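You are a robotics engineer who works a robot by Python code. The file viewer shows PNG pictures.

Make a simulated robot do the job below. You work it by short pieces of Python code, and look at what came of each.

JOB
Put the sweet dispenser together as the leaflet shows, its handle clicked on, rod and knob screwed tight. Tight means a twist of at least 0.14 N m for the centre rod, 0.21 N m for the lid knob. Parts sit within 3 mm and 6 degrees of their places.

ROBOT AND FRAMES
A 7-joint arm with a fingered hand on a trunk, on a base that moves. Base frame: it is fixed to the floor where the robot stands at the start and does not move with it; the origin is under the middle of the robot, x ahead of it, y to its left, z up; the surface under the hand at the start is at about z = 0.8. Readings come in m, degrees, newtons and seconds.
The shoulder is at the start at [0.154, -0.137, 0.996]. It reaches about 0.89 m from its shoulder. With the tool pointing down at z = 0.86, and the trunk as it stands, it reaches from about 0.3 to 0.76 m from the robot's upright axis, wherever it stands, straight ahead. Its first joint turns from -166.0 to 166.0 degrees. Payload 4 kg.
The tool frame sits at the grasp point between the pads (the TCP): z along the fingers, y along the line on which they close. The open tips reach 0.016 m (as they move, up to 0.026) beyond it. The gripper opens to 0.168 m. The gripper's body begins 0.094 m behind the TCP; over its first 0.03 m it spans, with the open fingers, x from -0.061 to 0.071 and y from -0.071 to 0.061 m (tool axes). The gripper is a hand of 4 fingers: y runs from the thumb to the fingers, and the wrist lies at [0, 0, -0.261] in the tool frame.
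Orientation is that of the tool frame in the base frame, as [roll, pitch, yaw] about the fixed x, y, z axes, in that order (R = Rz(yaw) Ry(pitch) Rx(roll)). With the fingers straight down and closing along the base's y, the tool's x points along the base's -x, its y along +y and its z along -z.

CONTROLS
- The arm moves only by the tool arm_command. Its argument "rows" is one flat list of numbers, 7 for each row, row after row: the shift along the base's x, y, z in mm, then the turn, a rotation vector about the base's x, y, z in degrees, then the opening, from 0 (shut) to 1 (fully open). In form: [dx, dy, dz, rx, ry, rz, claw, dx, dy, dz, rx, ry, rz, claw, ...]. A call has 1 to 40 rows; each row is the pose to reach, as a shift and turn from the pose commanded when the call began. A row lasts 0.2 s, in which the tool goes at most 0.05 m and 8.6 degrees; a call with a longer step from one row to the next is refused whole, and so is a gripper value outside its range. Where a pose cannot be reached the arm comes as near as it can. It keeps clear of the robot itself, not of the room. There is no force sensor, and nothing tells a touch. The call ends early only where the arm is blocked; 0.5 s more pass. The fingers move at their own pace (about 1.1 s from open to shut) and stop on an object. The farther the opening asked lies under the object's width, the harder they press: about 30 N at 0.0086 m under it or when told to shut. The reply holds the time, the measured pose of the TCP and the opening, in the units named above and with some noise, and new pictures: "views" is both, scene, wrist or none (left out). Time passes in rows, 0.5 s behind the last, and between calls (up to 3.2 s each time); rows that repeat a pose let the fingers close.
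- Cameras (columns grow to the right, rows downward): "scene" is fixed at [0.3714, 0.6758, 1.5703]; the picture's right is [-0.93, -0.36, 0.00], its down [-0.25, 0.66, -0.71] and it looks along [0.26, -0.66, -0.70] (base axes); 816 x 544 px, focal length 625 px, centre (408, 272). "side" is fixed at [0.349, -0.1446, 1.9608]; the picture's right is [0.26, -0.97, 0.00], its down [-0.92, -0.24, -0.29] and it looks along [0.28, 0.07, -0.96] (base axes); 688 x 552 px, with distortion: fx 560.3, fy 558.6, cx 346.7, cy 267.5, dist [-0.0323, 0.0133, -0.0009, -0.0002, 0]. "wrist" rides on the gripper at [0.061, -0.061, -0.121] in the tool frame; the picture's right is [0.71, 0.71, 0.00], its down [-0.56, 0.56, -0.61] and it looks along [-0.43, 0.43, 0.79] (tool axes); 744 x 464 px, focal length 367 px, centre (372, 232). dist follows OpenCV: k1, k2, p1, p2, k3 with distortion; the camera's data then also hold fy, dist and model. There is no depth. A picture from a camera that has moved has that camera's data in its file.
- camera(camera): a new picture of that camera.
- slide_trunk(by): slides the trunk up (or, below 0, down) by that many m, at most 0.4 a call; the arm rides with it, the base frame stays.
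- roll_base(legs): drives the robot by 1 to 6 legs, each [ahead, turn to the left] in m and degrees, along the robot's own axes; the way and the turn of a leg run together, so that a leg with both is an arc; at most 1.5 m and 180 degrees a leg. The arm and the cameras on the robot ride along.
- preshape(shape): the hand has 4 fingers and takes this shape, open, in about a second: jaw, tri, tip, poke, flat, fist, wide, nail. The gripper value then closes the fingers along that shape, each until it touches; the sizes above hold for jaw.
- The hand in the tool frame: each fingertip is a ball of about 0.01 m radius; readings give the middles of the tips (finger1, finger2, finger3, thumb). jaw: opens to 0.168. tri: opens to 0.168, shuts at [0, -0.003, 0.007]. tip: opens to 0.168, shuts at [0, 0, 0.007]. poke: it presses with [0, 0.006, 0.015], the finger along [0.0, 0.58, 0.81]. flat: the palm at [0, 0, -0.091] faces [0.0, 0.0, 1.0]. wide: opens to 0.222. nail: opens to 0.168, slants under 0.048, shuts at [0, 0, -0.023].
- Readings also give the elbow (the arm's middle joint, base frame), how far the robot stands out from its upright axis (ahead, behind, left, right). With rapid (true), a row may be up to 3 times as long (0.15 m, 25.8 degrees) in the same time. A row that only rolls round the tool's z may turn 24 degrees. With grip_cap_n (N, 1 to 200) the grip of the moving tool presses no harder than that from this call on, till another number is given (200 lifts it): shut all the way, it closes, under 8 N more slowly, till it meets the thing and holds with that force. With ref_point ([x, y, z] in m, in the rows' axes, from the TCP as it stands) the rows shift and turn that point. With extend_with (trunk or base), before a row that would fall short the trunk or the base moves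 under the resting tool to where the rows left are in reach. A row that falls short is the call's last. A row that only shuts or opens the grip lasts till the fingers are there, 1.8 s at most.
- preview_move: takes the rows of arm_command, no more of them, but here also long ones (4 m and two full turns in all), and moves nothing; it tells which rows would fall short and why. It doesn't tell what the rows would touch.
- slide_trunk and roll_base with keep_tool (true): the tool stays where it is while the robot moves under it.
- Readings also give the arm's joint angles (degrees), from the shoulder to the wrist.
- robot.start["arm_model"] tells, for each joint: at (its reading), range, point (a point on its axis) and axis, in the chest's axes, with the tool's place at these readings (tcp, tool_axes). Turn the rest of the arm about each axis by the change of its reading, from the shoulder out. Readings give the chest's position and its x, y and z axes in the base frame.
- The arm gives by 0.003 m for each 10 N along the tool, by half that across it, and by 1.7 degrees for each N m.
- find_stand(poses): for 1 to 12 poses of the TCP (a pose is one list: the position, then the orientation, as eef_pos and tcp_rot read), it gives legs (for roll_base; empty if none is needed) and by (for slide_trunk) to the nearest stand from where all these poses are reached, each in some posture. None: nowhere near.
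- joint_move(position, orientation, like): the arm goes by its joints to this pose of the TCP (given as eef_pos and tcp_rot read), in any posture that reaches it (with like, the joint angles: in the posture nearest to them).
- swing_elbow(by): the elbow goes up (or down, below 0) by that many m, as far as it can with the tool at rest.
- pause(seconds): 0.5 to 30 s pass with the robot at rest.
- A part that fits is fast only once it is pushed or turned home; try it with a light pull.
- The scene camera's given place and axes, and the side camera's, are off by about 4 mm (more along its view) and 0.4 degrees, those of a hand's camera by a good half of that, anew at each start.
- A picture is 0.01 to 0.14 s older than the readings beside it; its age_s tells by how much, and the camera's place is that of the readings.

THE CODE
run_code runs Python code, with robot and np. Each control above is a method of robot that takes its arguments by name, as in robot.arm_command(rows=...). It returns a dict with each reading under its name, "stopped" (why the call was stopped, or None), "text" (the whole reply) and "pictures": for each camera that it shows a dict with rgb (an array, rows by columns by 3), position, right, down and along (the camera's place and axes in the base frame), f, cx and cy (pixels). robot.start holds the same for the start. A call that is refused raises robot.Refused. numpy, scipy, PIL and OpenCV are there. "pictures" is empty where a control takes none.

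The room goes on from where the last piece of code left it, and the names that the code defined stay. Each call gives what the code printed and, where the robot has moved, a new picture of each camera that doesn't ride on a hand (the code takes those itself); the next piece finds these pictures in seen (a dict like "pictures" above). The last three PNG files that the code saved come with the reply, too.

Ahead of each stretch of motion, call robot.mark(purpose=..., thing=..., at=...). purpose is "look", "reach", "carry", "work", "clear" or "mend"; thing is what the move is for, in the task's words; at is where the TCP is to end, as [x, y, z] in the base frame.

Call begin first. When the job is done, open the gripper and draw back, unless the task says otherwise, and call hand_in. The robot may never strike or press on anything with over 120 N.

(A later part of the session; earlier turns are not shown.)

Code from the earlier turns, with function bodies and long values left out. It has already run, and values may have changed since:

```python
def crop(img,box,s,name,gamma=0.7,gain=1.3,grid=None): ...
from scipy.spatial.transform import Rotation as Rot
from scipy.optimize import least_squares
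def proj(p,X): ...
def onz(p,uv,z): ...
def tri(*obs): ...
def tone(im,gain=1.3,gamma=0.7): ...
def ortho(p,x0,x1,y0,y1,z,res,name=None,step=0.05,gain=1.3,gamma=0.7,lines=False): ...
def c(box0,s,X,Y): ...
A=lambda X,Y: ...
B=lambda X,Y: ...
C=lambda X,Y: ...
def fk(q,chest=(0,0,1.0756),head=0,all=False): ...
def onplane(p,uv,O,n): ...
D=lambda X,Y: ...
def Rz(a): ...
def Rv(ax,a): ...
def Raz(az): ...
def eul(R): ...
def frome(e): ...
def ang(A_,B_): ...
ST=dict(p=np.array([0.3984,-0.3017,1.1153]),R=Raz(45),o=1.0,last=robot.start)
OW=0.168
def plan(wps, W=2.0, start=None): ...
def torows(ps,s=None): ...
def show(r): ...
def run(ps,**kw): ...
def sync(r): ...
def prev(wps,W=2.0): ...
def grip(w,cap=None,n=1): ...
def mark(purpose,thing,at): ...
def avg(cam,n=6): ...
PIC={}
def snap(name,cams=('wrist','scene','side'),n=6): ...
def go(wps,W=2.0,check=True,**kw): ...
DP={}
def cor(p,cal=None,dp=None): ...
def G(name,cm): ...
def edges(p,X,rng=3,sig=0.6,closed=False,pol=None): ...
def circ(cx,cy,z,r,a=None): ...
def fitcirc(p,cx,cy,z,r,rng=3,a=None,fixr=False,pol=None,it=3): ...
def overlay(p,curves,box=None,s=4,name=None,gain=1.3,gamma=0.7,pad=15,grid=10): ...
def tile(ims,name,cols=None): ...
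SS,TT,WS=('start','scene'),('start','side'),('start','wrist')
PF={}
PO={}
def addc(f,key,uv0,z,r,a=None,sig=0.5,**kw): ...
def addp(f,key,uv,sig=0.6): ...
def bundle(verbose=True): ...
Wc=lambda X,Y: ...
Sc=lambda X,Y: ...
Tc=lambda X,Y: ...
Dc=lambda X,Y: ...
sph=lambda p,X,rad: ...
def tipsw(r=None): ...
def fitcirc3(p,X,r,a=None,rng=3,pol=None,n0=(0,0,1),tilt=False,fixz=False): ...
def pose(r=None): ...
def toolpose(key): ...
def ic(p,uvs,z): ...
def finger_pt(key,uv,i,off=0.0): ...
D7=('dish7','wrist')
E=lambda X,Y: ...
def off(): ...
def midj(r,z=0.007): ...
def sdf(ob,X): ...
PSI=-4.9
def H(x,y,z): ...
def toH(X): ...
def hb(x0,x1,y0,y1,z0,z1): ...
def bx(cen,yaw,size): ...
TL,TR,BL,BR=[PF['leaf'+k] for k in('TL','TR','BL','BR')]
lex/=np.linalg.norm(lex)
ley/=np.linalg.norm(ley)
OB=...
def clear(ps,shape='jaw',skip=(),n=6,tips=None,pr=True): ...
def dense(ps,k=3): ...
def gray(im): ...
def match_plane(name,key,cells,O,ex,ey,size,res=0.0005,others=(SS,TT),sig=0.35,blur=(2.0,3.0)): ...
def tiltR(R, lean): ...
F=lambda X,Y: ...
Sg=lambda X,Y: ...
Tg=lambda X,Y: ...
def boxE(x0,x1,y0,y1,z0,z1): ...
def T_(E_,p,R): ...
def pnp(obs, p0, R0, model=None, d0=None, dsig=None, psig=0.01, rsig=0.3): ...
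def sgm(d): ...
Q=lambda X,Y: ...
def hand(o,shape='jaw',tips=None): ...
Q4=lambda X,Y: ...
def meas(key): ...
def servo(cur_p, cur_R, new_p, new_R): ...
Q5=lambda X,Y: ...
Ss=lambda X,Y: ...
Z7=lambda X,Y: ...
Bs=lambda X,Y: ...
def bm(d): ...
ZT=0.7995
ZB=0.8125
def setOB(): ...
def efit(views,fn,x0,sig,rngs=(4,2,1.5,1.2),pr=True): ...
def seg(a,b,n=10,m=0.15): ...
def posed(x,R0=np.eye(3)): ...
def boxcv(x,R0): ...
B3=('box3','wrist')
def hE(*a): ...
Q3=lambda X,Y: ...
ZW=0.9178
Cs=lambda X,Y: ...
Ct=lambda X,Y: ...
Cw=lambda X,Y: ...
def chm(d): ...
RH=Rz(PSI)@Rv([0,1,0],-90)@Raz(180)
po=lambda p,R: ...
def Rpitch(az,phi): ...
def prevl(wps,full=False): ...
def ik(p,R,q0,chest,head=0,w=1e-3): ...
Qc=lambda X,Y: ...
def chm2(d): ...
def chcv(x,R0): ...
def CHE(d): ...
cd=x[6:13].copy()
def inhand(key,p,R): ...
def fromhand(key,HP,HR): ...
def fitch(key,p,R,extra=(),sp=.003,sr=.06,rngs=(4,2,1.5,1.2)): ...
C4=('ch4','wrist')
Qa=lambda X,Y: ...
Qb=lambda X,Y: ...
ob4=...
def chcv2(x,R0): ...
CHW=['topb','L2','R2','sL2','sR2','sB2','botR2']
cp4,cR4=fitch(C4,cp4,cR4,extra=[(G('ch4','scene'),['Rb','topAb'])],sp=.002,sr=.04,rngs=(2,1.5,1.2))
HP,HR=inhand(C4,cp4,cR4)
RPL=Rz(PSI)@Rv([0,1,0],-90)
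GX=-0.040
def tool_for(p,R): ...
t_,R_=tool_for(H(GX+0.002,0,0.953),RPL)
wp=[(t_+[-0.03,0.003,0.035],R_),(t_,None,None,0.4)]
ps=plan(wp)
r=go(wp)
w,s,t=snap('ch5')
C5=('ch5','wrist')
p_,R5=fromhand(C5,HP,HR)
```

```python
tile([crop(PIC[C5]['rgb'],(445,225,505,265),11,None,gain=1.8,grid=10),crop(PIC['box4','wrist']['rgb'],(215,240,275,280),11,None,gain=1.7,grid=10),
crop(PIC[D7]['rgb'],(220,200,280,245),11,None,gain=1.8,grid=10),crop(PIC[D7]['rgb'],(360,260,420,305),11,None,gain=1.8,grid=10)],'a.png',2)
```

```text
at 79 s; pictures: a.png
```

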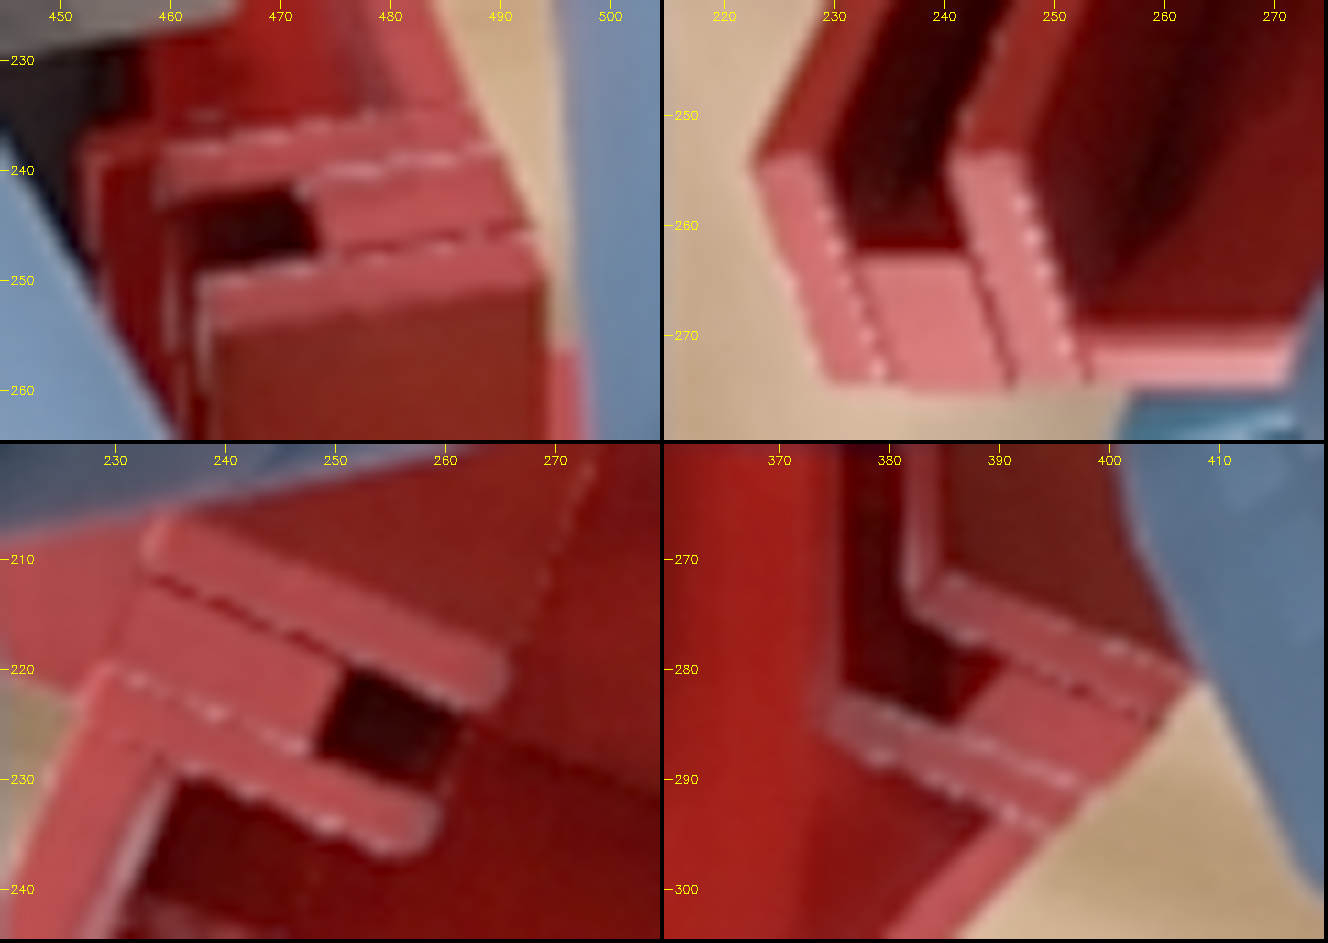

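```python
B4=('box4','wrist')
z1=lambda X,Y:c((445,225),11,X,Y); z2=lambda X,Y:c((215,240),11,X-664,Y); z3=lambda X,Y:c((220,200),11,X,Y-444); z4=lambda X,Y:c((360,260),11,X-664,Y-444); z5=lambda X,Y:c((222,25),14,X,Y)
for key,zf,d in[(C5,z1,dict(gRr=(300,186),gRf=(325,255),wallFR=(549,279),lRf=(208,333),lRr=(155,150))),(B4,z2,dict(gRf=(852,254),gRr=(969,252),wallFR=(828,388),lRf=(750,158),lRr=(1023,150))),
 (D7,z3,dict(gRf=(346,664),gRr=(311,755),wallFR=(157,505),lRf=(518,660),lRr=(420,867))),(D7,z4,dict(gLf=(1005,661),gLr=(952,730),wallFL=(1205,678),lLf=(938,567),lLr=(810,732))),
 (B3,z5,dict(gLf=(255,432),gLr=(388,432),wallFL=(98,165),lLf=(188,585),lLr=(512,583)))]:
    for f,u in d.items(): addp(f,key,zf(*u),0.5)
addp('wallBL',B4,c((220,40),3,613,143),0.8); addp('spindle',B4,c((220,40),3,171,872),0.8)
PO.pop(('wallFL',WS))
match_plane('H',C5,[(0.205,0.22),(0.205,0.19),(0.33,0.225),(0.12,0.2),(0.27,0.2)],TL,lex,ley,0.04,blur=(1.0,2.0))
bundle(False)
for f in('gRf','gRr','gLf','gLr','lRf','lRr','lLf','lLr','wallFR','wallFL','wallBR','wallBL','spindle'): print(f,toH(PF[f]).round(4))
print({k:((v[:3]*1000).round(1),np.degrees(v[3:]).round(2)) for k,v in DP.items() if k in(C5,B4,B3,D7)})
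def chcv3(x,R0):
    d=chcv2(x,R0); p,R=posed(x,R0);a,b,t,sw,s0,s1,sh=x[6:13]
    e=dict(Tf=seg((a,b,t),(a,-b,t),12,.08),Tb=seg((a,b,0),(a,-b,0),12,.08),Lf=seg((-a,b,t),(a,b,t)),Lk=seg((-a,b,0),(a,b,0)),eL=seg((a,b,0),(a,b,t),3,.3),eR=seg((a,-b,0),(a,-b,t),3,.3),eLb=seg((-a,b,0),(-a,b,t),3,.3))
    d.update({k:p+v@R.T for k,v in e.items()}); return d
def fitch3(name,p,R,wr=CHW,sc=('Tf','Tb','Lf','Lk','eR','eLb'),sd=('Tf','Tb','eL','eR'),rngs=(3,2,1.5,1.2)):
    x=efit([(G(name,'wrist'),list(wr)),(G(name,'scene'),list(sc)),(G(name,'side'),list(sd))],lambda x:chcv3(x,R),[*p,0,0,0,*cd],[.003]*3+[.05]*3+[1e-5]*7,rngs=rngs); return posed(x,R)
Q5b=lambda X,Y:c((240,110),5,X,Y); Q5s=lambda X,Y:c((485,160),9,X,Y); Q5t=lambda X,Y:c((320,310),9,X-634,Y)
def chm3(d):
    m=chm2(d);a,b,t=d[:3]; m.update(mTL=(a,b,t/2),mTR=(a,-b,t/2),mBL=(-a,b,t/2)); return m
ob5=[(G(*C5),k,Q5b(*v)) for k,v in dict(TR=(1105,132),BR=(1135,583),sBL=(548,698),sBR=(932,625)).items()]+[(G('ch5','scene'),k,Q5s(*v)) for k,v in dict(mTR=(292,108),mTL=(163,340),mBL=(133,552)).items()]+[(G('ch5','side'),k,Q5t(*v)) for k,v in dict(mTL=(799,255),mTR=(1168,373)).items()]
cp5,cR5,_=pnp(ob5,*fromhand(C5,HP,HR),chm3,cd,np.full(7,1e-5),psig=0.005,rsig=0.3)
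def rep(p,R,a=cd[0],b=cd[1],t=cd[2]): print('BL',(toH(p+R@[-a,b,t/2])*1000).round(1),'BR',(toH(p+R@[-a,-b,t/2])*1000).round(1),'rot(H)',(Rz(-PSI)@Rot.from_matrix(R@RPL.T).as_rotvec(degrees=True)).round(2))
rep(cp5,cR5)
cp5,cR5=fitch3('ch5',cp5,cR5,rngs=(1.5,1.2)); rep(cp5,cR5)
GR=[np.array([PF[f] for f in('gRf','gRr')]),np.array([PF[f] for f in('gLf','gLr')])]
tile([overlay(G(*C5),T_(CHE(cd),cp5,cR5)+GR,s=4,gain=1.6),overlay(G('ch5','scene'),T_(CHE(cd)[:12],cp5,cR5)+GR,s=9,gain=1.5,pad=6),overlay(G('ch5','side'),T_(CHE(cd)[:12],cp5,cR5)+GR,s=10,gain=1.5,pad=6)],'a.png',2)
```

```text
matched 4 of 5
wrist [ 1.4 -1.3  5. ] [-0.02 -0.01  0.14] sd [0.3 0.3 0.4]
scene [-1.6 -1.1 -7.7] [ 0.1   0.36 -0.17] sd [1.3 1.2 1.1]
side [-1.7 -2.   0.3] [-0.21  0.04  0.12] sd [1.8 2.2 1. ]
bad []
gRf [-0.0436 -0.0375  0.9183]
gRr [-0.0382 -0.0375  0.9182]
gLf [-0.0431  0.0382  0.9181]
gLr [-0.038   0.0383  0.9184]
lRf [-0.0469 -0.0316  0.9179]
lRr [-0.0344 -0.0315  0.9181]
lLf [-0.0468  0.0325  0.918 ]
lLr [-0.0343  0.0328  0.9181]
wallFR [-0.0471 -0.0466  0.9179]
wallFL [-0.047   0.0473  0.918 ]
wallBR [ 0.046  -0.0469  0.9181]
wallBL [0.047  0.0469 0.9176]
spindle [ 2.000e-04 -7.000e-04  9.863e-01]
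{('dish7', 'wrist'): (array([ 0. ,  0.1, -0. ]), array([ 0.02,  0.02, -0.06])), ('box3', 'wrist'): (array([-0.2, -0.4, -0.1]), array([-0.01,  0.02,  0.05])), ('box4', 'wrist'): (array([ 0.2,  0.6, -0.5]), array([-0.11,  0.01, -0.02])), ('ch5', 'wrist'): (array([-0.1, -0.3,  0.1]), array([ 0.03, -0.01,  0.01]))}
pnp rms 0.8 d [ 0.0231  0.0372  0.004   0.017  -0.0096  0.011   0.0217]
BL [-42.7  39.9 931.3] BR [-39.8 -34.4 931.3] rot(H) [ 0.04 -1.18  2.19]
efit med px 0.22 [('topb', 6, 0.1), ('L2', 4, 0.4), ('R2', 5, -0.0), ('sL2', 5, 0.4), ('sR2', 2, -0.7), ('sB2', 5, -0.8), ('botR2', 5, 0.0), ('Tf', 11, 0.4), ('Tb', 12, -0.0), ('Lf', 9, 0.2), ('Lk', 10, -0.0), ('eR', 3, -0.1), ('eLb', 3, 0.4), ('Tf', 12, 0.2), ('Tb', 12, -0.3), ('eL', 3, 0.4), ('eR', 3, 0.2)]
BL [-42.3  39.9 932.3] BR [-39.8 -34.4 931.2] rot(H) [ 0.93 -2.86  1.94]
at 79 s; pictures: a.png
```

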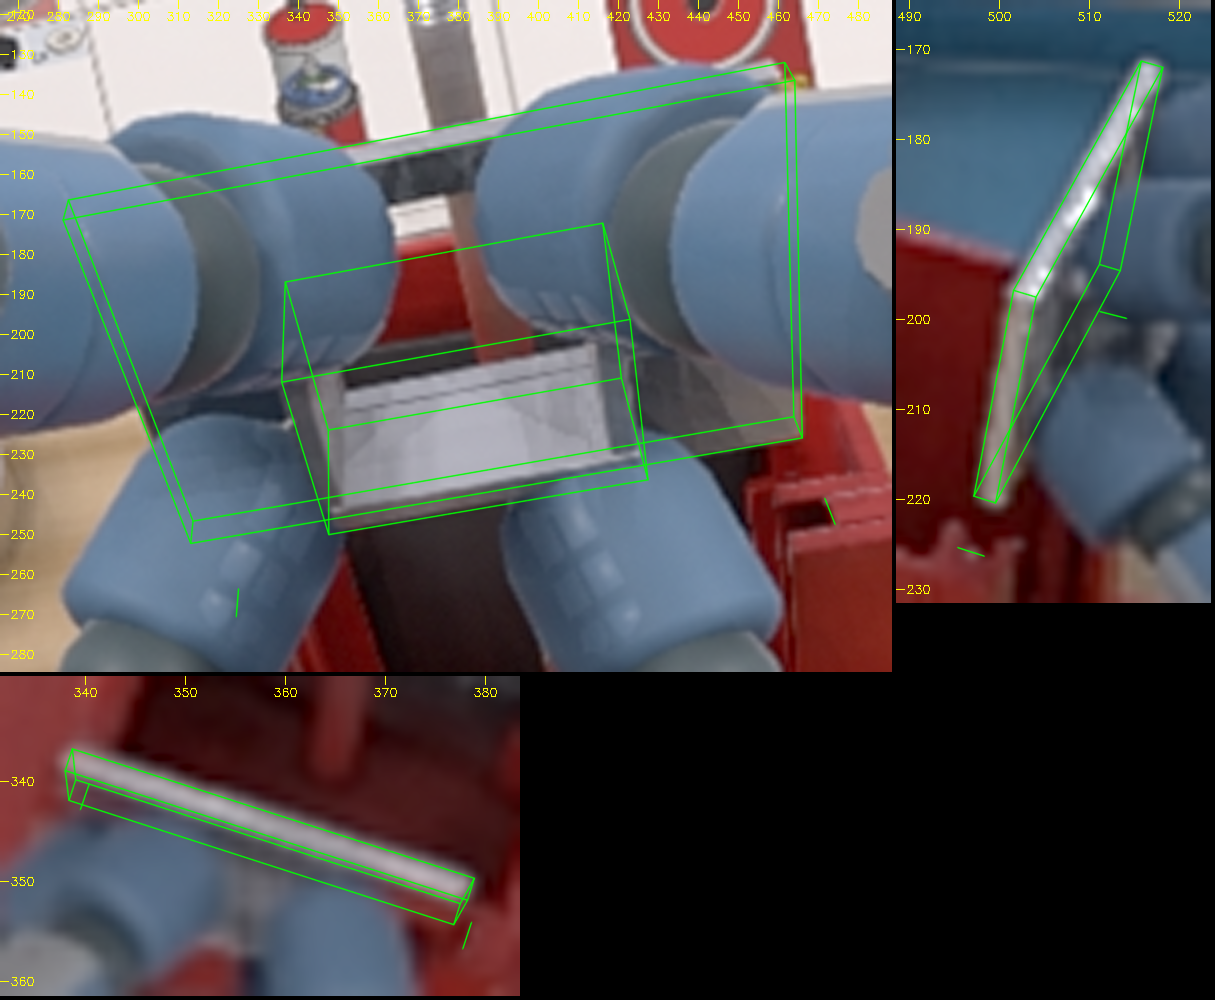

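```python
SP=H(-0.0001,0.0003,0)[:2]; ZW=0.918; setOB(); GX=-0.0406
cp5,cR5,_=pnp(ob5,cp5,cR5,chm3,cd,np.full(7,1e-5),psig=0.005,rsig=0.3); rep(cp5,cR5)
cR5=Rv(Rz(PSI)@[0,1,0],-0.5)@cR5
HP,HR=inhand(C5,cp5,cR5)
bot=cp5+cR5@[-cd[0],0,cd[2]/2]
Rg=Rv(Rz(PSI)@[1,0,0],1.0)@RPL
a,b=servo(bot,cR5,H(GX,0,ZW+0.0035),Rg)
r=go([(a+[0,0,0.003],b,None,0.2),(a,b,None,0.1)],W=1.5); print(r['fingertips'])
w,s,t=snap('ch6',n=10)
crop(w['rgb'],(290,120,500,270),6.5,'b.png',gain=1.9,grid=10)
tile([crop(s['rgb'],(488,170,528,235),14,None,gain=1.8,grid=10),crop(t['rgb'],(330,330,386,365),14,None,gain=1.6,grid=10)],'c.png')
```

```text
pnp rms 0.8 d [ 0.0231  0.0372  0.004   0.017  -0.0096  0.011   0.0217]
BL [-42.6  39.6 931.3] BR [-39.7 -34.7 931.3] rot(H) [ 0.04 -1.18  2.19]
t 79.9 pos [0.4925, -0.1192, 0.9502] rot [-91.5, -32.8, -97.3] open 0.0294 q [52.9, -51.3, 50.9, 135.8, -49.4, -98.2, 98.3] stopped None err mm [-0.5  1.1 -0.5] deg 0.48
[[0.022, 0.0, 0.0064], [0.0003, 0.0271, 0.0058], [-0.025, 0.0003, 0.0062], [0.0003, -0.0177, 0.004]]
at 80 s; pictures: scene, side, b.png, c.png
```

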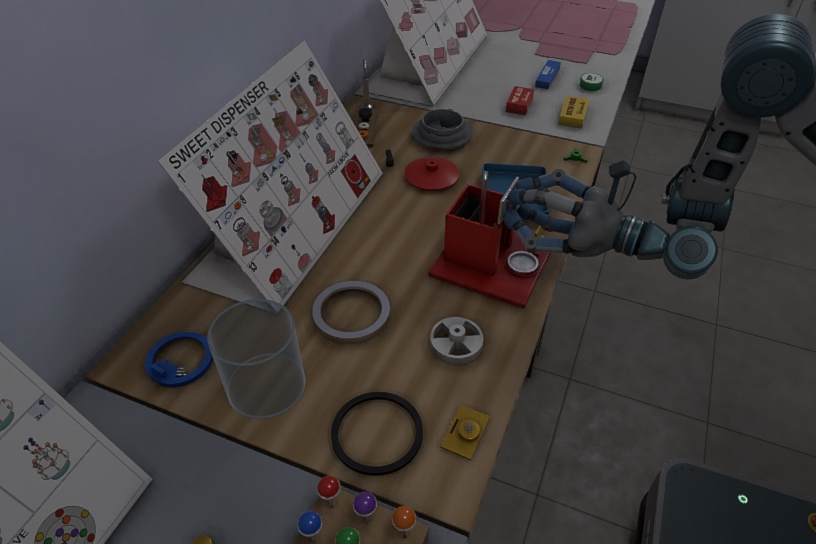

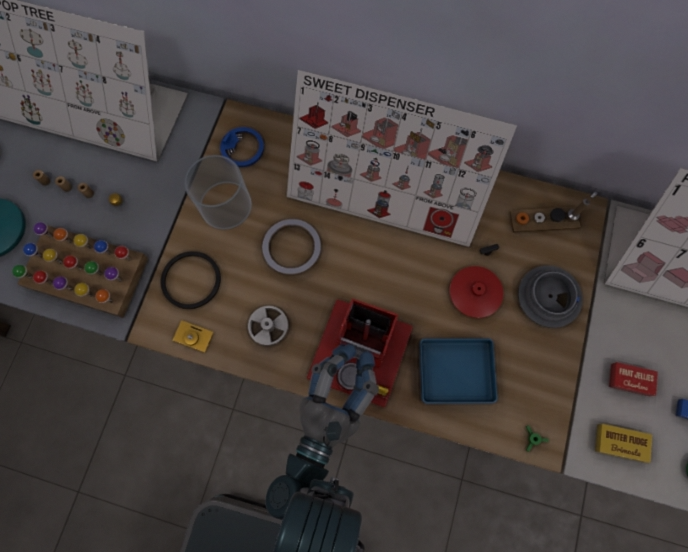

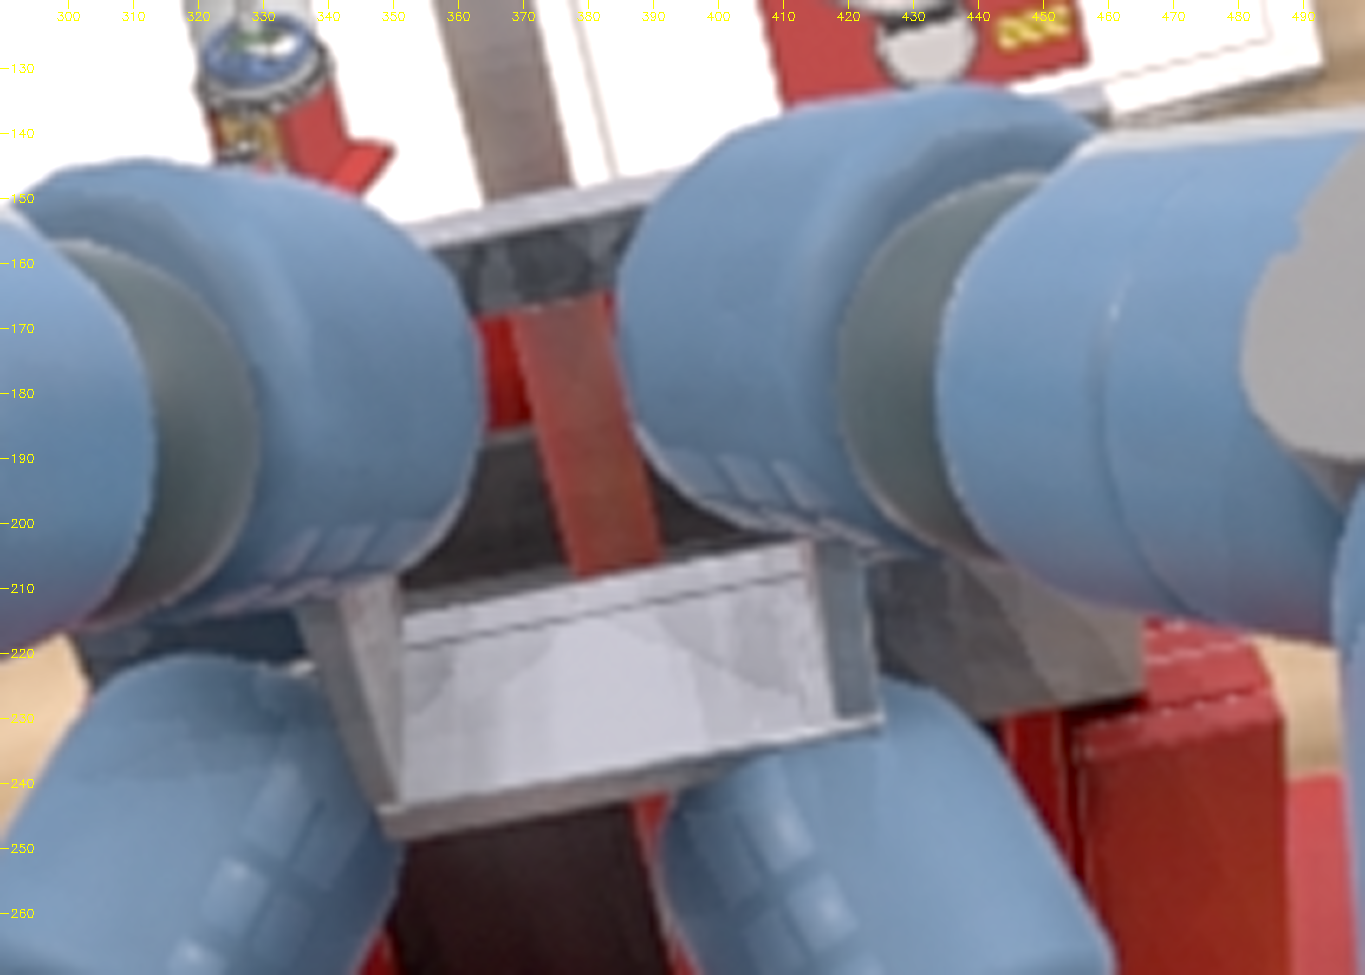

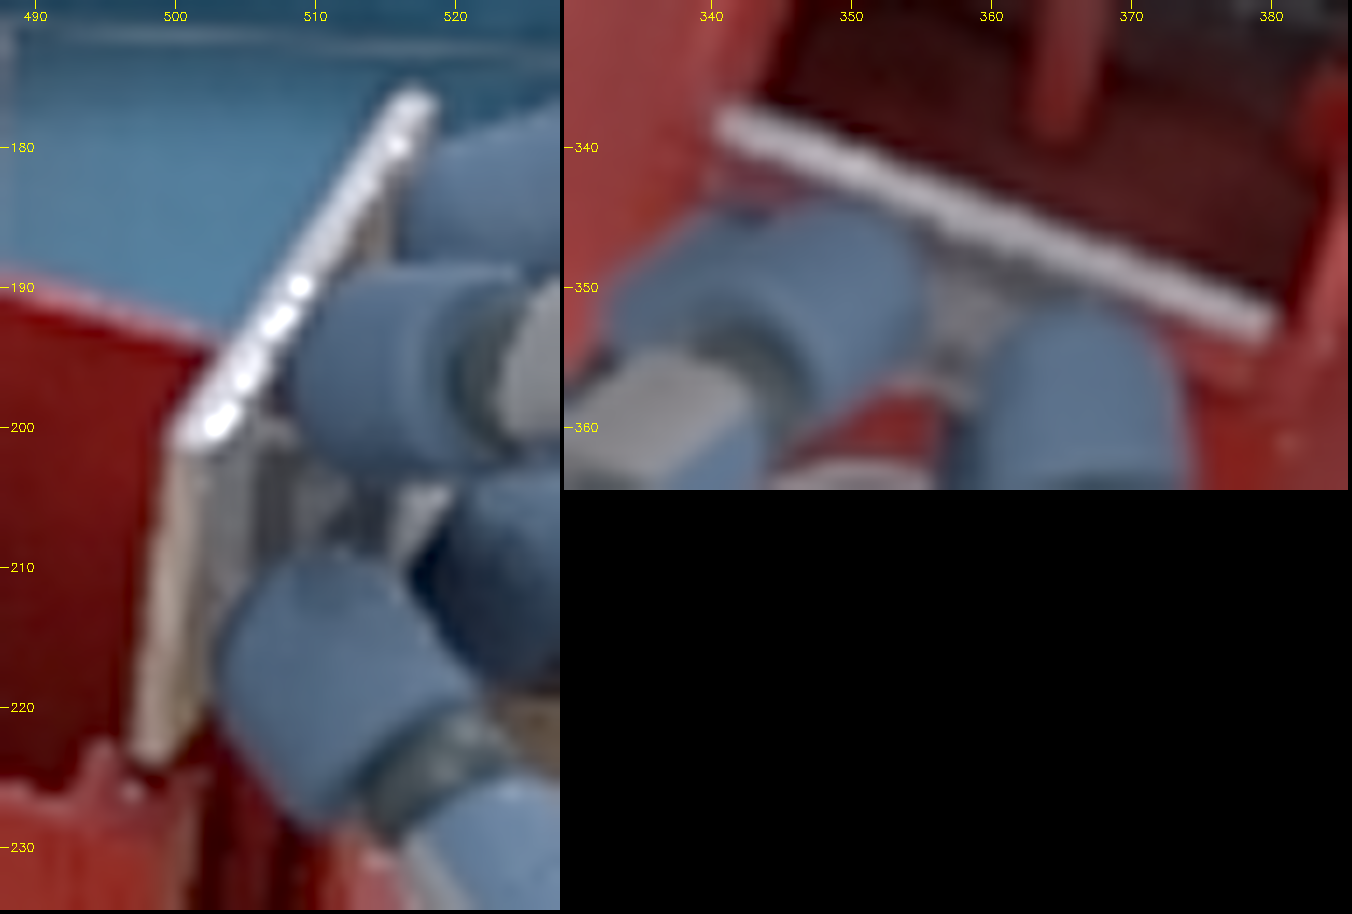

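```python
C6=('ch6','wrist'); Q6=lambda X,Y:c((290,120),6.5,X,Y); Q6s=lambda X,Y:c((488,170),14,X,Y); Q6t=lambda X,Y:c((330,330),14,X-564,Y)
def fixpose(key,obs,sp=0.0007,sr=0.1):
    def f(x):
        p=cor(PIC[key],dp=x); return np.concatenate([(proj(p,PF[k] if isinstance(k,str) else k)-np.array(u))/0.4 for k,u in obs]+[x[:3]/sp,x[3:]/np.radians(sr)])
    s=least_squares(f,np.zeros(6),x_scale=1e-3); DP[key]=s.x; print('fixpose',(s.x[:3]*1000).round(1),np.degrees(s.x[3:]).round(2),(s.fun[:-6]*0.4).round(1))
fixpose(C6,[('wallFR',Q6(1283,716)),('lRf',Q6(1078,760)),('leafBR',Q6(1324,68))][:2])
ob6=[(G(*C6),k,Q6(*v)) for k,v in dict(TR=(1110,110),BR=(1144,697),sBL=(385,840),sBR=(886,742)).items()]+[(G('ch6','scene'),k,Q6s(*v)) for k,v in dict(mTR=(421,93),mTL=(188,440),mBL=(150,767)).items()]+[(G('ch6','side'),k,Q6t(*v)) for k,v in dict(mTL=(718,120),mTR=(1273,327)).items()]
def chm4(d):
    m=chm3(d); return m
cp6,cR6,dd=pnp(ob6,*fromhand(C6,HP,HR),chm4,cd,np.full(7,4e-4),psig=0.005,rsig=0.3); rep(cp6,cR6,*dd[:3])
print([(k,(proj(cm,cp6+cR6@np.array(chm4(dd)[k]))-u).round(1)) for cm,k,u in ob6])
for z in(0.919,0.920,0.921,0.922): print(z,toH(onz(G(*C6),Q6(1144,697),z)).round(4),toH(onz(G('ch6','scene'),Q6s(150,767),z)).round(4))
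PTOP=[np.array([H(x_,s_*y_,ZW) for x_,y_ in((-0.0469,0.047),(-0.0469,0.032),(-0.0433,0.032),(-0.0433,0.0379),(-0.038,0.0379),(-0.038,0.032),(-0.0343,0.032),(-0.0343,0.047),(-0.0469,0.047))]) for s_ in(1,-1)]
tile([overlay(G(*C6),T_(CHE(dd),cp6,cR6)+PTOP,s=4,gain=1.6),overlay(G('ch6','scene'),T_(CHE(dd)[:12],cp6,cR6)+PTOP,s=12,gain=1.7,pad=4),overlay(G('ch6','side'),T_(CHE(dd)[:12],cp6,cR6)+PTOP,s=12,gain=1.5,pad=4),overlay(G(*SS),PTOP,s=14,gain=1.7,pad=4)],'a.png',2)
```

```text
fixpose [0.  0.1 0.1] [-0.01  0.01  0.  ] [ 0.2  0.3 -0.2 -0.3]
pnp rms 0.32 d [ 0.0232  0.0368  0.0044  0.0166 -0.009   0.011   0.0212]
BL [-41.7  36.  921.1] BR [-42.3 -37.7 920.4] rot(H) [ 0.56  0.04 -0.44]
[('TR', array([ 0.3, -0.2])), ('BR', array([ 0.2, -0.2])), ('sBL', array([-0.3,  0.1])), ('sBR', array([-0. ,  0.5])), ('mTR', array([-0.7, -0. ])), ('mTL', array([0.1, 0.1])), ('mBL', array([-0.1, -0.4])), ('mTL', array([ 0.2, -0. ])), ('mTR', array([-0.5, -0.5]))]
0.919 [-0.0429 -0.0379  0.919 ] [-0.0414  0.0343  0.919 ]
0.92 [-0.0441 -0.0376  0.92  ] [-0.0417  0.0355  0.92  ]
0.921 [-0.0453 -0.0374  0.921 ] [-0.0421  0.0366  0.921 ]
0.922 [-0.0465 -0.0371  0.922 ] [-0.0424  0.0378  0.922 ]
at 80 s; pictures: a.png
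```

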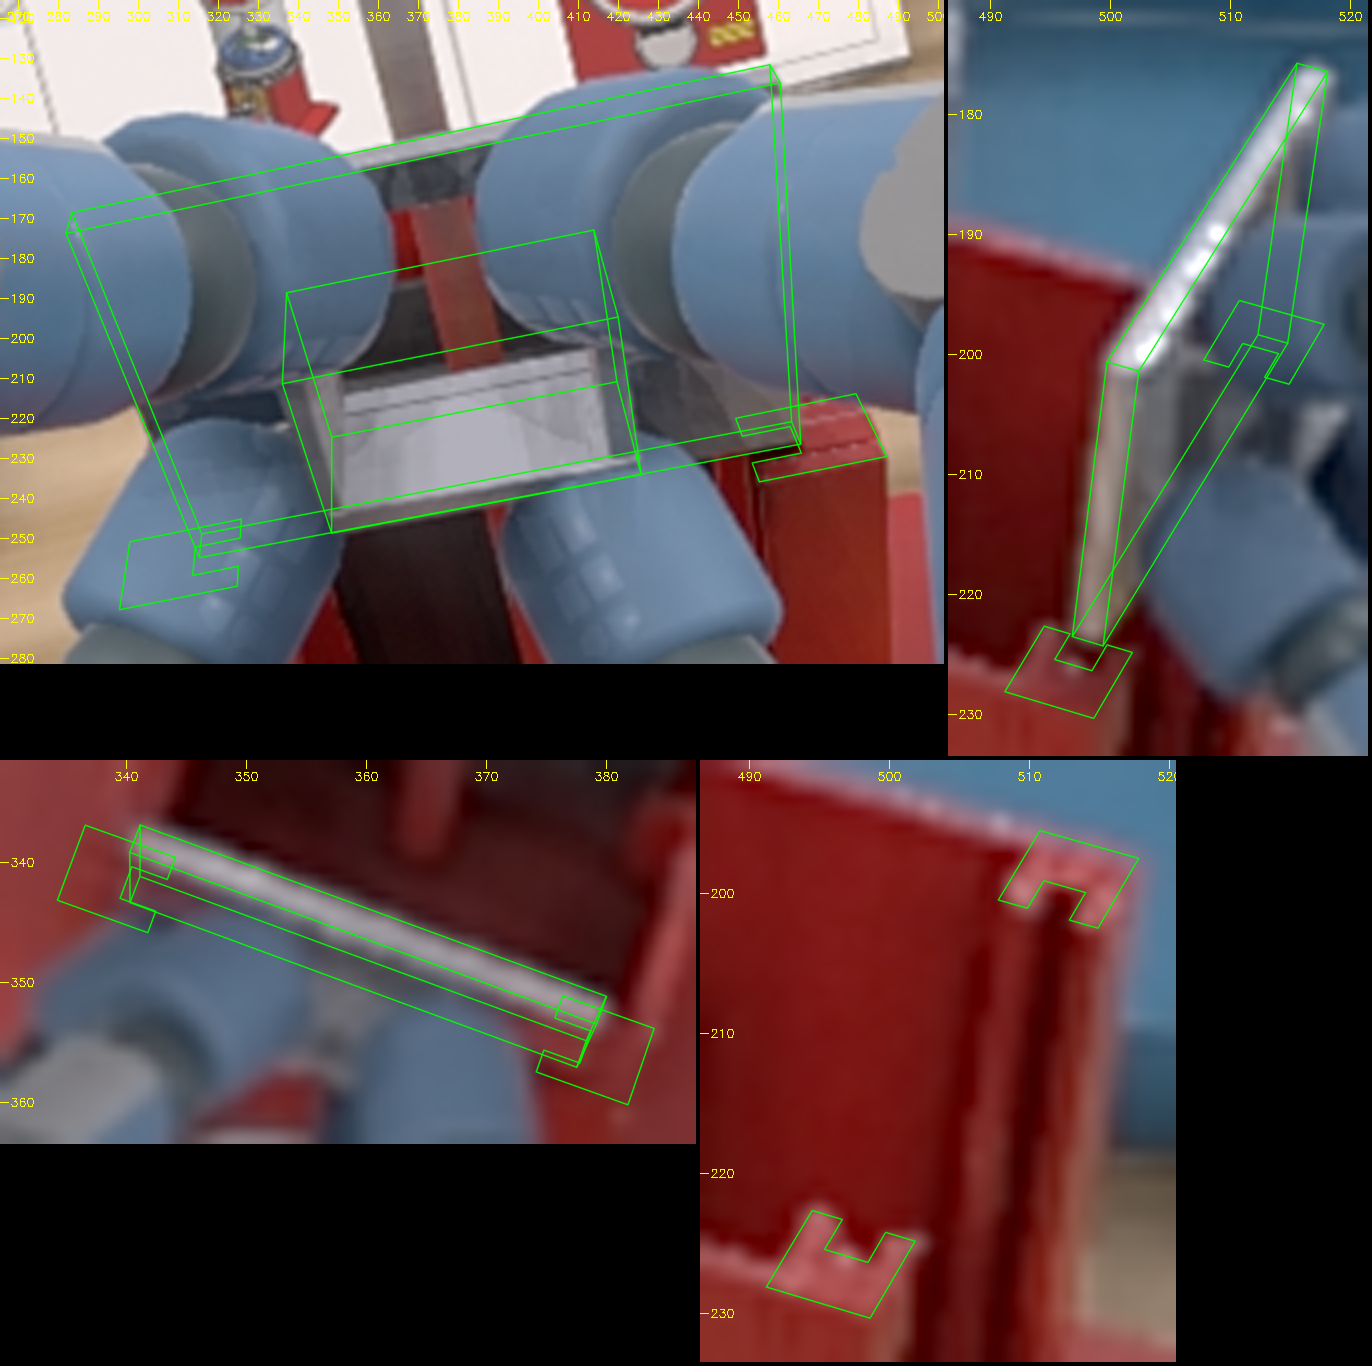

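```python
cd=dd.copy(); HP,HR=inhand(C6,cp6,cR6); P6=meas(C6)[0]
bot=cp6+cR6@[-cd[0],0,cd[2]/2]
a,b=servo(bot,cR6,H(GX,0.0,bot[2]),Rv(Rz(PSI)@[1,0,0],0.4)@RPL)
r=run([(a+[0,0,dz],b,0) for dz in(0,0,-0.001,-0.003,-0.006,-0.010)]); print(r['fingertips'])
w,s=snap('ch7',('wrist','scene'),n=6)
C7=('ch7','wrist'); p_,R_=fromhand(C7,HP,HR); rep(p_,R_,*cd[:3])
tile([overlay(G(*C7),T_(CHE(cd),p_,R_)+PTOP,s=4,gain=1.6),crop(s['rgb'],(488,170,528,240),10,None,gain=1.8,grid=10)],'a.png')
```

```text
t 81.6 pos [0.4936, -0.1203, 0.9403] rot [-91.6, -32.7, -96.8] open 0.0275 q [54.1, -52.7, 52.9, 133.8, -48.0, -98.0, 99.7] stopped None err mm [-0.8 -0.6 -0.4] deg 0.23
[[0.022, 0.0, 0.0064], [-0.0004, 0.0284, 0.0054], [-0.024, 0.0003, 0.0047], [0.0001, -0.0161, 0.0049]]
BL [-39.1  35.6 910.7] BR [-39.2 -38.  909.9] rot(H) [ 0.63  0.09 -0.1 ]
at 82 s; pictures: scene, side, a.png
```

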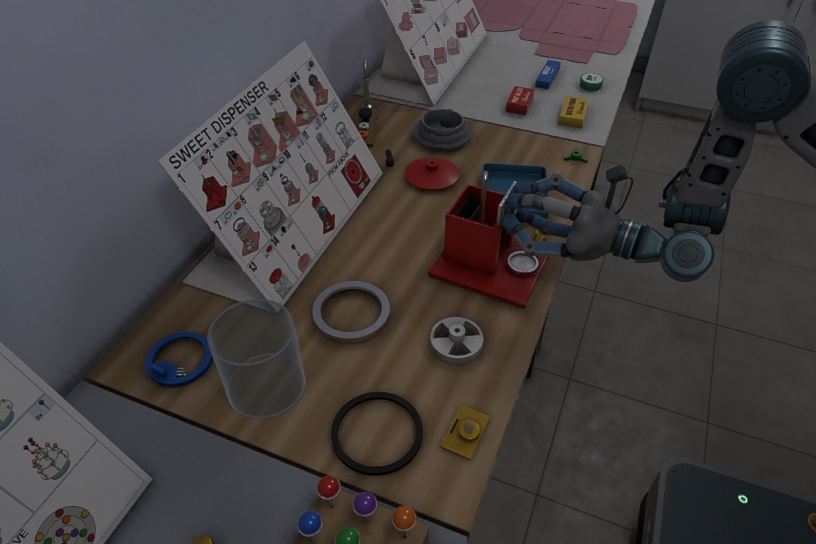

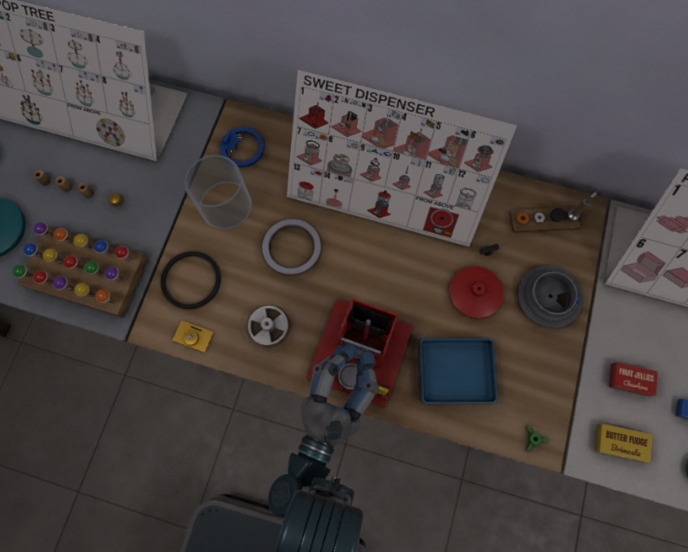

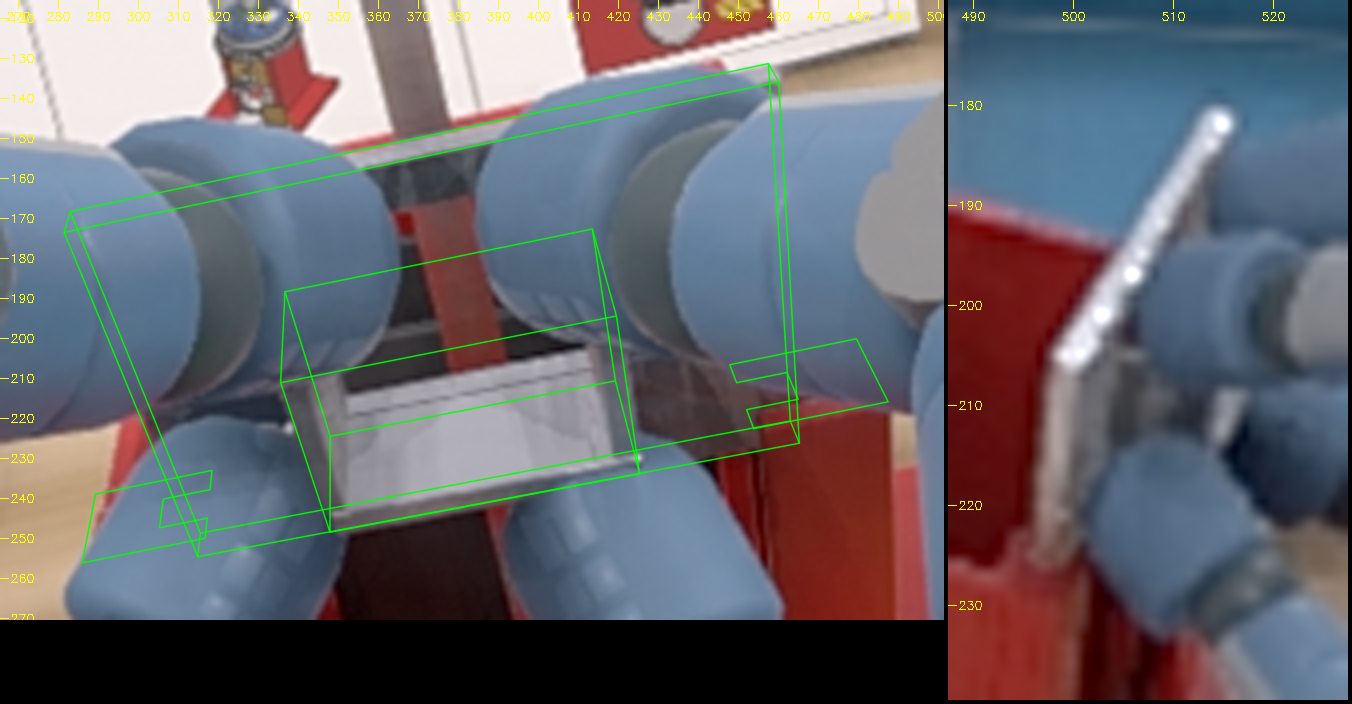

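```python
Pm,Rm=toolpose(C7); Pm=Pm+Rz(PSI)@[-0.0012,0.0012,0]; tips=ST['last']['fingertips']
OB['sign']=bx([0.4604,-0.1772,0.8365],PSI,[0.0038,0.0396,0.0475]); OB['signfoot']=bx([0.4604,-0.1772,0.8195],PSI,[0.014,0.04,0.014])
print(toH(np.array([0.4604,-0.1772,0])))
for dz in(0.03,0.04,0.045,0.05,0.055,0.06):
    q=Pm-[0,0,dz]; print(round(q[2],3),end=' '); clear([(q,Rm,0)],tips=tips,n=4); clear([(q-Rz(PSI)@[d,0,0],Rm,0.04/OW) for d in np.arange(0,0.08,0.004)],n=4)
```

```text
[-0.08985224 -0.05811245  0.        ]
0.911 clear: pl 2.2(r0,f2), sign 7.1(r0,f1), wl 9.8(r0,f2), pr 10.3(r0,f0)
clear: pl -2.4(r0,f2), wl 5.2(r0,f2), pr 6.5(r0,f0), sign 6.9(r0,f1)
0.901 clear: pl 2.2(r0,f2), sign 6.3(r0,f1), pr 9.5(r0,f0), wl 9.8(r0,f2)
clear: pl -2.4(r0,f2), pr 3.9(r0,f0), wl 5.2(r0,f2), sign 6.1(r0,f1)
0.896 clear: pl 2.2(r0,f2), sign 6.3(r0,f1), pr 9.5(r0,f0), wl 9.8(r0,f2)
clear: pl -2.4(r0,f2), pr 3.9(r0,f0), wl 5.2(r0,f2), sign 6.1(r0,f1)
0.891 clear: pl 2.2(r0,f2), dish 6.1(r0,f1), sign 6.3(r0,f1), signfoot 8.5(r0,f1)
clear: pl -2.4(r0,f2), pr 3.9(r0,f0), wl 5.2(r0,f2), sign 6.1(r0,f1)
0.886 clear: pl 2.2(r0,f2), dish 2.7(r0,f1), signfoot 6.2(r0,f1), sign 6.3(r0,f1)
clear: pl -2.4(r0,f2), dish 2.7(r0,f1), pr 3.9(r0,f0), wl 5.2(r0,f2)
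0.881 clear: dish 0.3(r0,f1), pl 2.2(r0,f2), plate 2.7(r0,f1), signfoot 5.0(r0,f1)
clear: pl -2.4(r0,f2), dish 0.1(r0,f1), plate 3.2(r0,f1), pr 3.9(r0,f0)
at 82 s; pictures: none, as the robot has not moved
```

```python
ex_=Rz(PSI)@[1,0,0]; ey_=Rz(PSI)@[0,1,0]
p0=ST['p']-0.0004*ex_+0.0004*ey_
r=go([(p0-[0,0,0.049],None,None,0.25)],W=1.5); print(r['fingertips'])
w,=snap('ch8',('wrist',),n=3)
mark('clear','chute plate',ST['p']-0.04*ex_)
p1=ST['p'].copy(); R1=ST['R']; o=0.036/OW
r=run([(p1-0.001*ex_,R1,o),(p1-0.002*ex_,R1,o),(p1-0.005*ex_,R1,o),(p1-0.009*ex_,R1,o),(p1-0.014*ex_,R1,o),(p1-0.021*ex_,R1,o),(p1-0.03*ex_+[0,0,0.002],R1,o)])
w2,s,t=snap('ch9')
tile([crop(w['rgb'],(240,110,510,400),2,None,gain=1.6),crop(w2['rgb'],(240,110,510,400),2,None,gain=1.6)],'a.png'); crop(s['rgb'],(480,180,570,290),8,'b.png',gain=2)
```

```text
t 83.4 pos [0.4935, -0.1177, 0.891] rot [-91.5, -32.7, -96.8] open 0.0291 q [56.0, -56.7, 63.7, 126.0, -43.8, -101.6, 104.3] stopped None err mm [-0.6  1.6 -0.7] deg 0.21
[[0.022, 0.0, 0.0064], [-0.0004, 0.0284, 0.0054], [-0.0238, -0.0001, 0.0062], [-0.0002, -0.016, 0.0038]]
t 85.3 pos [0.4646, -0.1165, 0.8936] rot [-91.6, -32.7, -96.8] open 0.0353 q [59.7, -62.7, 63.0, 130.2, -41.9, -105.7, 106.7] stopped None err mm [ 0.4  0.2 -0.1] deg 0.23
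at 85 s; pictures: scene, side, a.png, b.png
```

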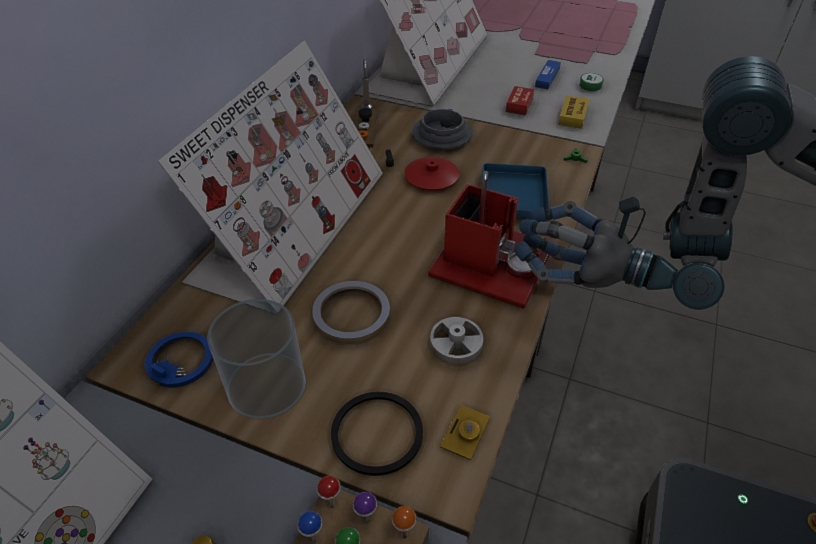

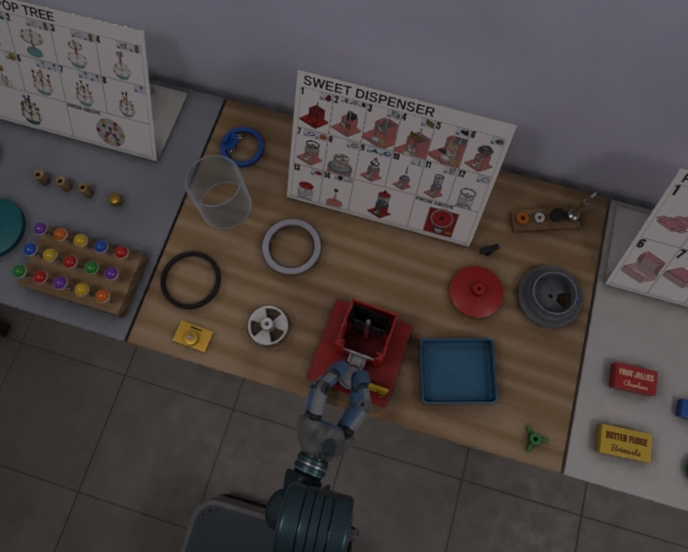

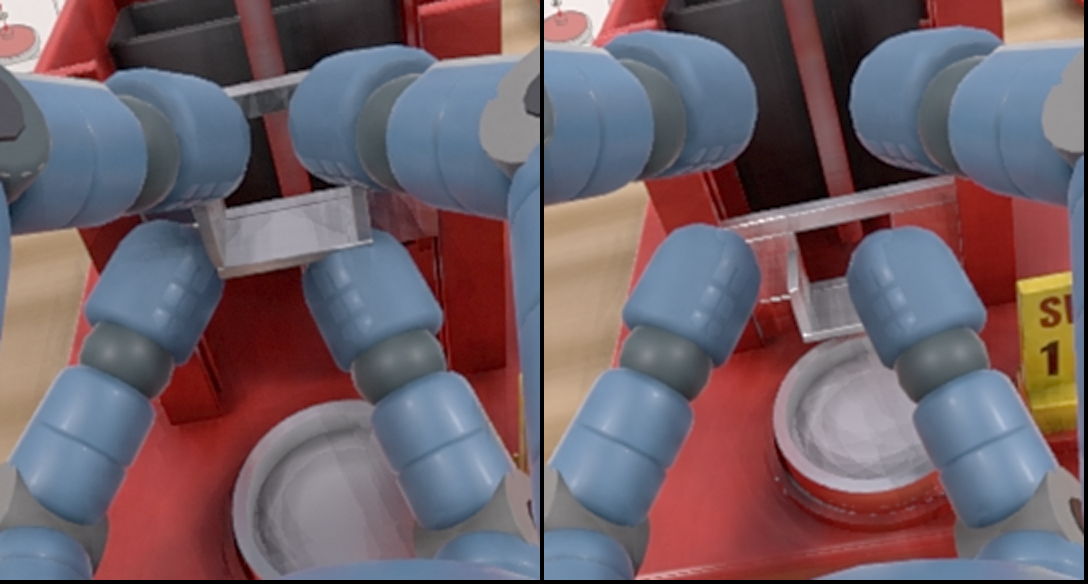

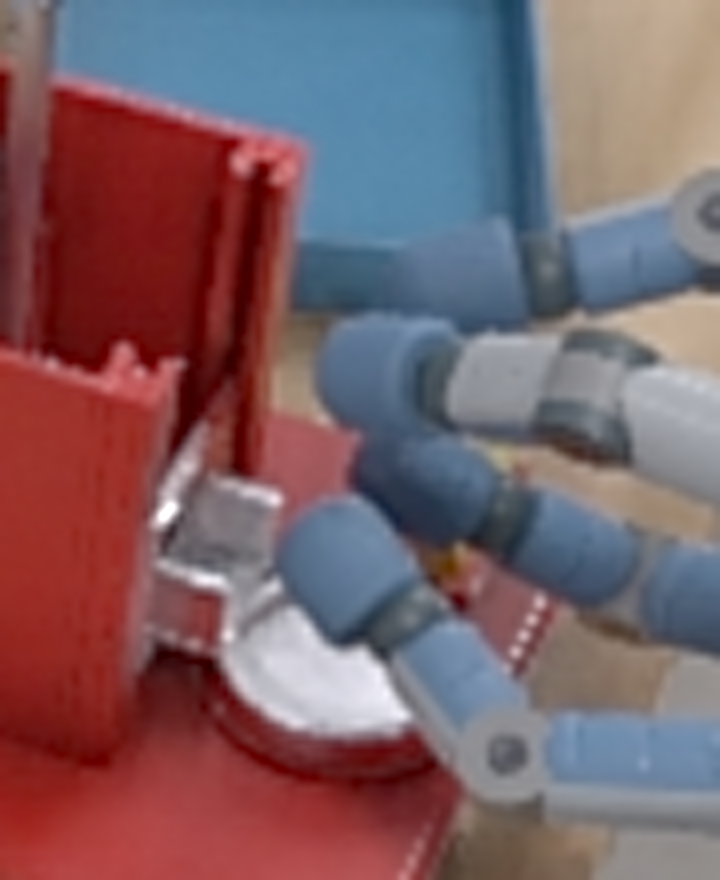

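```python
C9=('ch9','wrist'); pf=H(GX+cd[2]/2,0,ZB+cd[0])
overlay(G(*C9),T_(CHE(cd),pf,RPL),s=6,gain=1.7,name='a.png')
OB['spout']=hb(-0.0595,-0.042,-0.0167,0.0167,0.8265,0.847); OB['chute']=hb(-0.0428,-0.0384,-0.037,0.037,ZB,0.859)
Gs=lambda X,Y:c((435,400),10,X-664,Y-576)
def gdm(d):
    a,b,t,bx_,bh,ph=d[:6]; return dict(TL=(a,b,t),TR=(a,-b,t),BL=(-a,b,t),BR=(-a,-b,t),boss=(bx_,0,bh),pin=(bx_,0,ph))
obg=[(G(*SS),k,Gs(*v)) for k,v in dict(TL=(712,1038),TR=(918,620),BR=(1216,738),BL=(1022,1165),boss=(1008,870),pin=(1010,818)).items()]+[(G(*TT),k,C(*v)) for k,v in dict(TL=(96,630),BL=(67,689),BR=(166,727),TR=(191,666),pin=(119,680),boss=(122,686)).items()]
gp,gR,gd=pnp(obg,np.array([0.466,0.218,ZT]),Rz(-5),gdm,np.array([.0225,.0368,.004,-.004,.011,.023]),np.array([.003,.001,.001,.01,.01,.01]),rsig=0.02); print(gp,eul(gR))
def RHroll(ro): return Rv(ex_,ro)@RH
print(Rot.from_matrix(ST['R']@RH.T).as_rotvec(degrees=True))
for ro in(10,15,20,25,30):
    R=RHroll(ro)
    for z in(0.89,0.884):
        q=H(GX+0.002-0.0145-0.007,0,z); print(ro,z,end=' '); clear([(q+[0,0,d],R,0.028/OW) for d in np.arange(0,0.06,0.004)]+[(q-d*ex_,R,0.034/OW) for d in np.arange(0,0.04,0.004)],n=4)
```

```text
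pnp rms 0.26 d [ 0.0227  0.0371  0.004  -0.0058  0.0115  0.0246]
[0.46851393 0.22100597 0.79973724] [ 0.13156524  0.68292527 -4.86481668]
[12.54343808 -0.03303418 -2.75133793]
10 0.89 clear: sign -2.1(r15,f1), pr 1.4(r15,f0), pl 1.4(r15,f2), signfoot 3.1(r15,f1)
10 0.884 clear: sign -2.1(r15,f1), signfoot -1.3(r15,f1), spout -0.9(r15,f1), chute 0.5(r15,f1)
15 0.89 clear: pl 0.4(r15,f2), pr 0.4(r15,f0), sign 1.7(r15,f1), signfoot 2.4(r15,f1)
15 0.884 clear: spout -2.6(r15,f1), signfoot -0.8(r15,f1), dish 0.0(r15,f1), chute 0.2(r15,f1)
20 0.89 clear: pl -0.5(r15,f2), pr -0.5(r15,f0), dish -0.3(r15,f1), spout 1.4(r15,f1)
20 0.884 clear: dish -4.4(r15,f1), spout -3.7(r15,f1), pl -0.5(r15,f2), pr -0.5(r15,f0)
25 0.89 clear: dish -3.9(r15,f1), pr -1.2(r15,f0), pl -1.2(r15,f2), spout 0.3(r15,f1)
25 0.884 clear: dish -8.5(r15,f1), spout -4.5(r15,f1), pr -1.2(r15,f0), pl -1.2(r15,f2)
30 0.89 clear: dish -6.4(r15,f1), pr -1.7(r15,f0), pl -1.7(r15,f2), spout -0.5(r15,f1)
30 0.884 clear: dish -12.1(r15,f1), spout -5.1(r15,f1), pr -1.7(r15,f0), pl -1.7(r15,f2)
at 85 s; pictures: a.png
```

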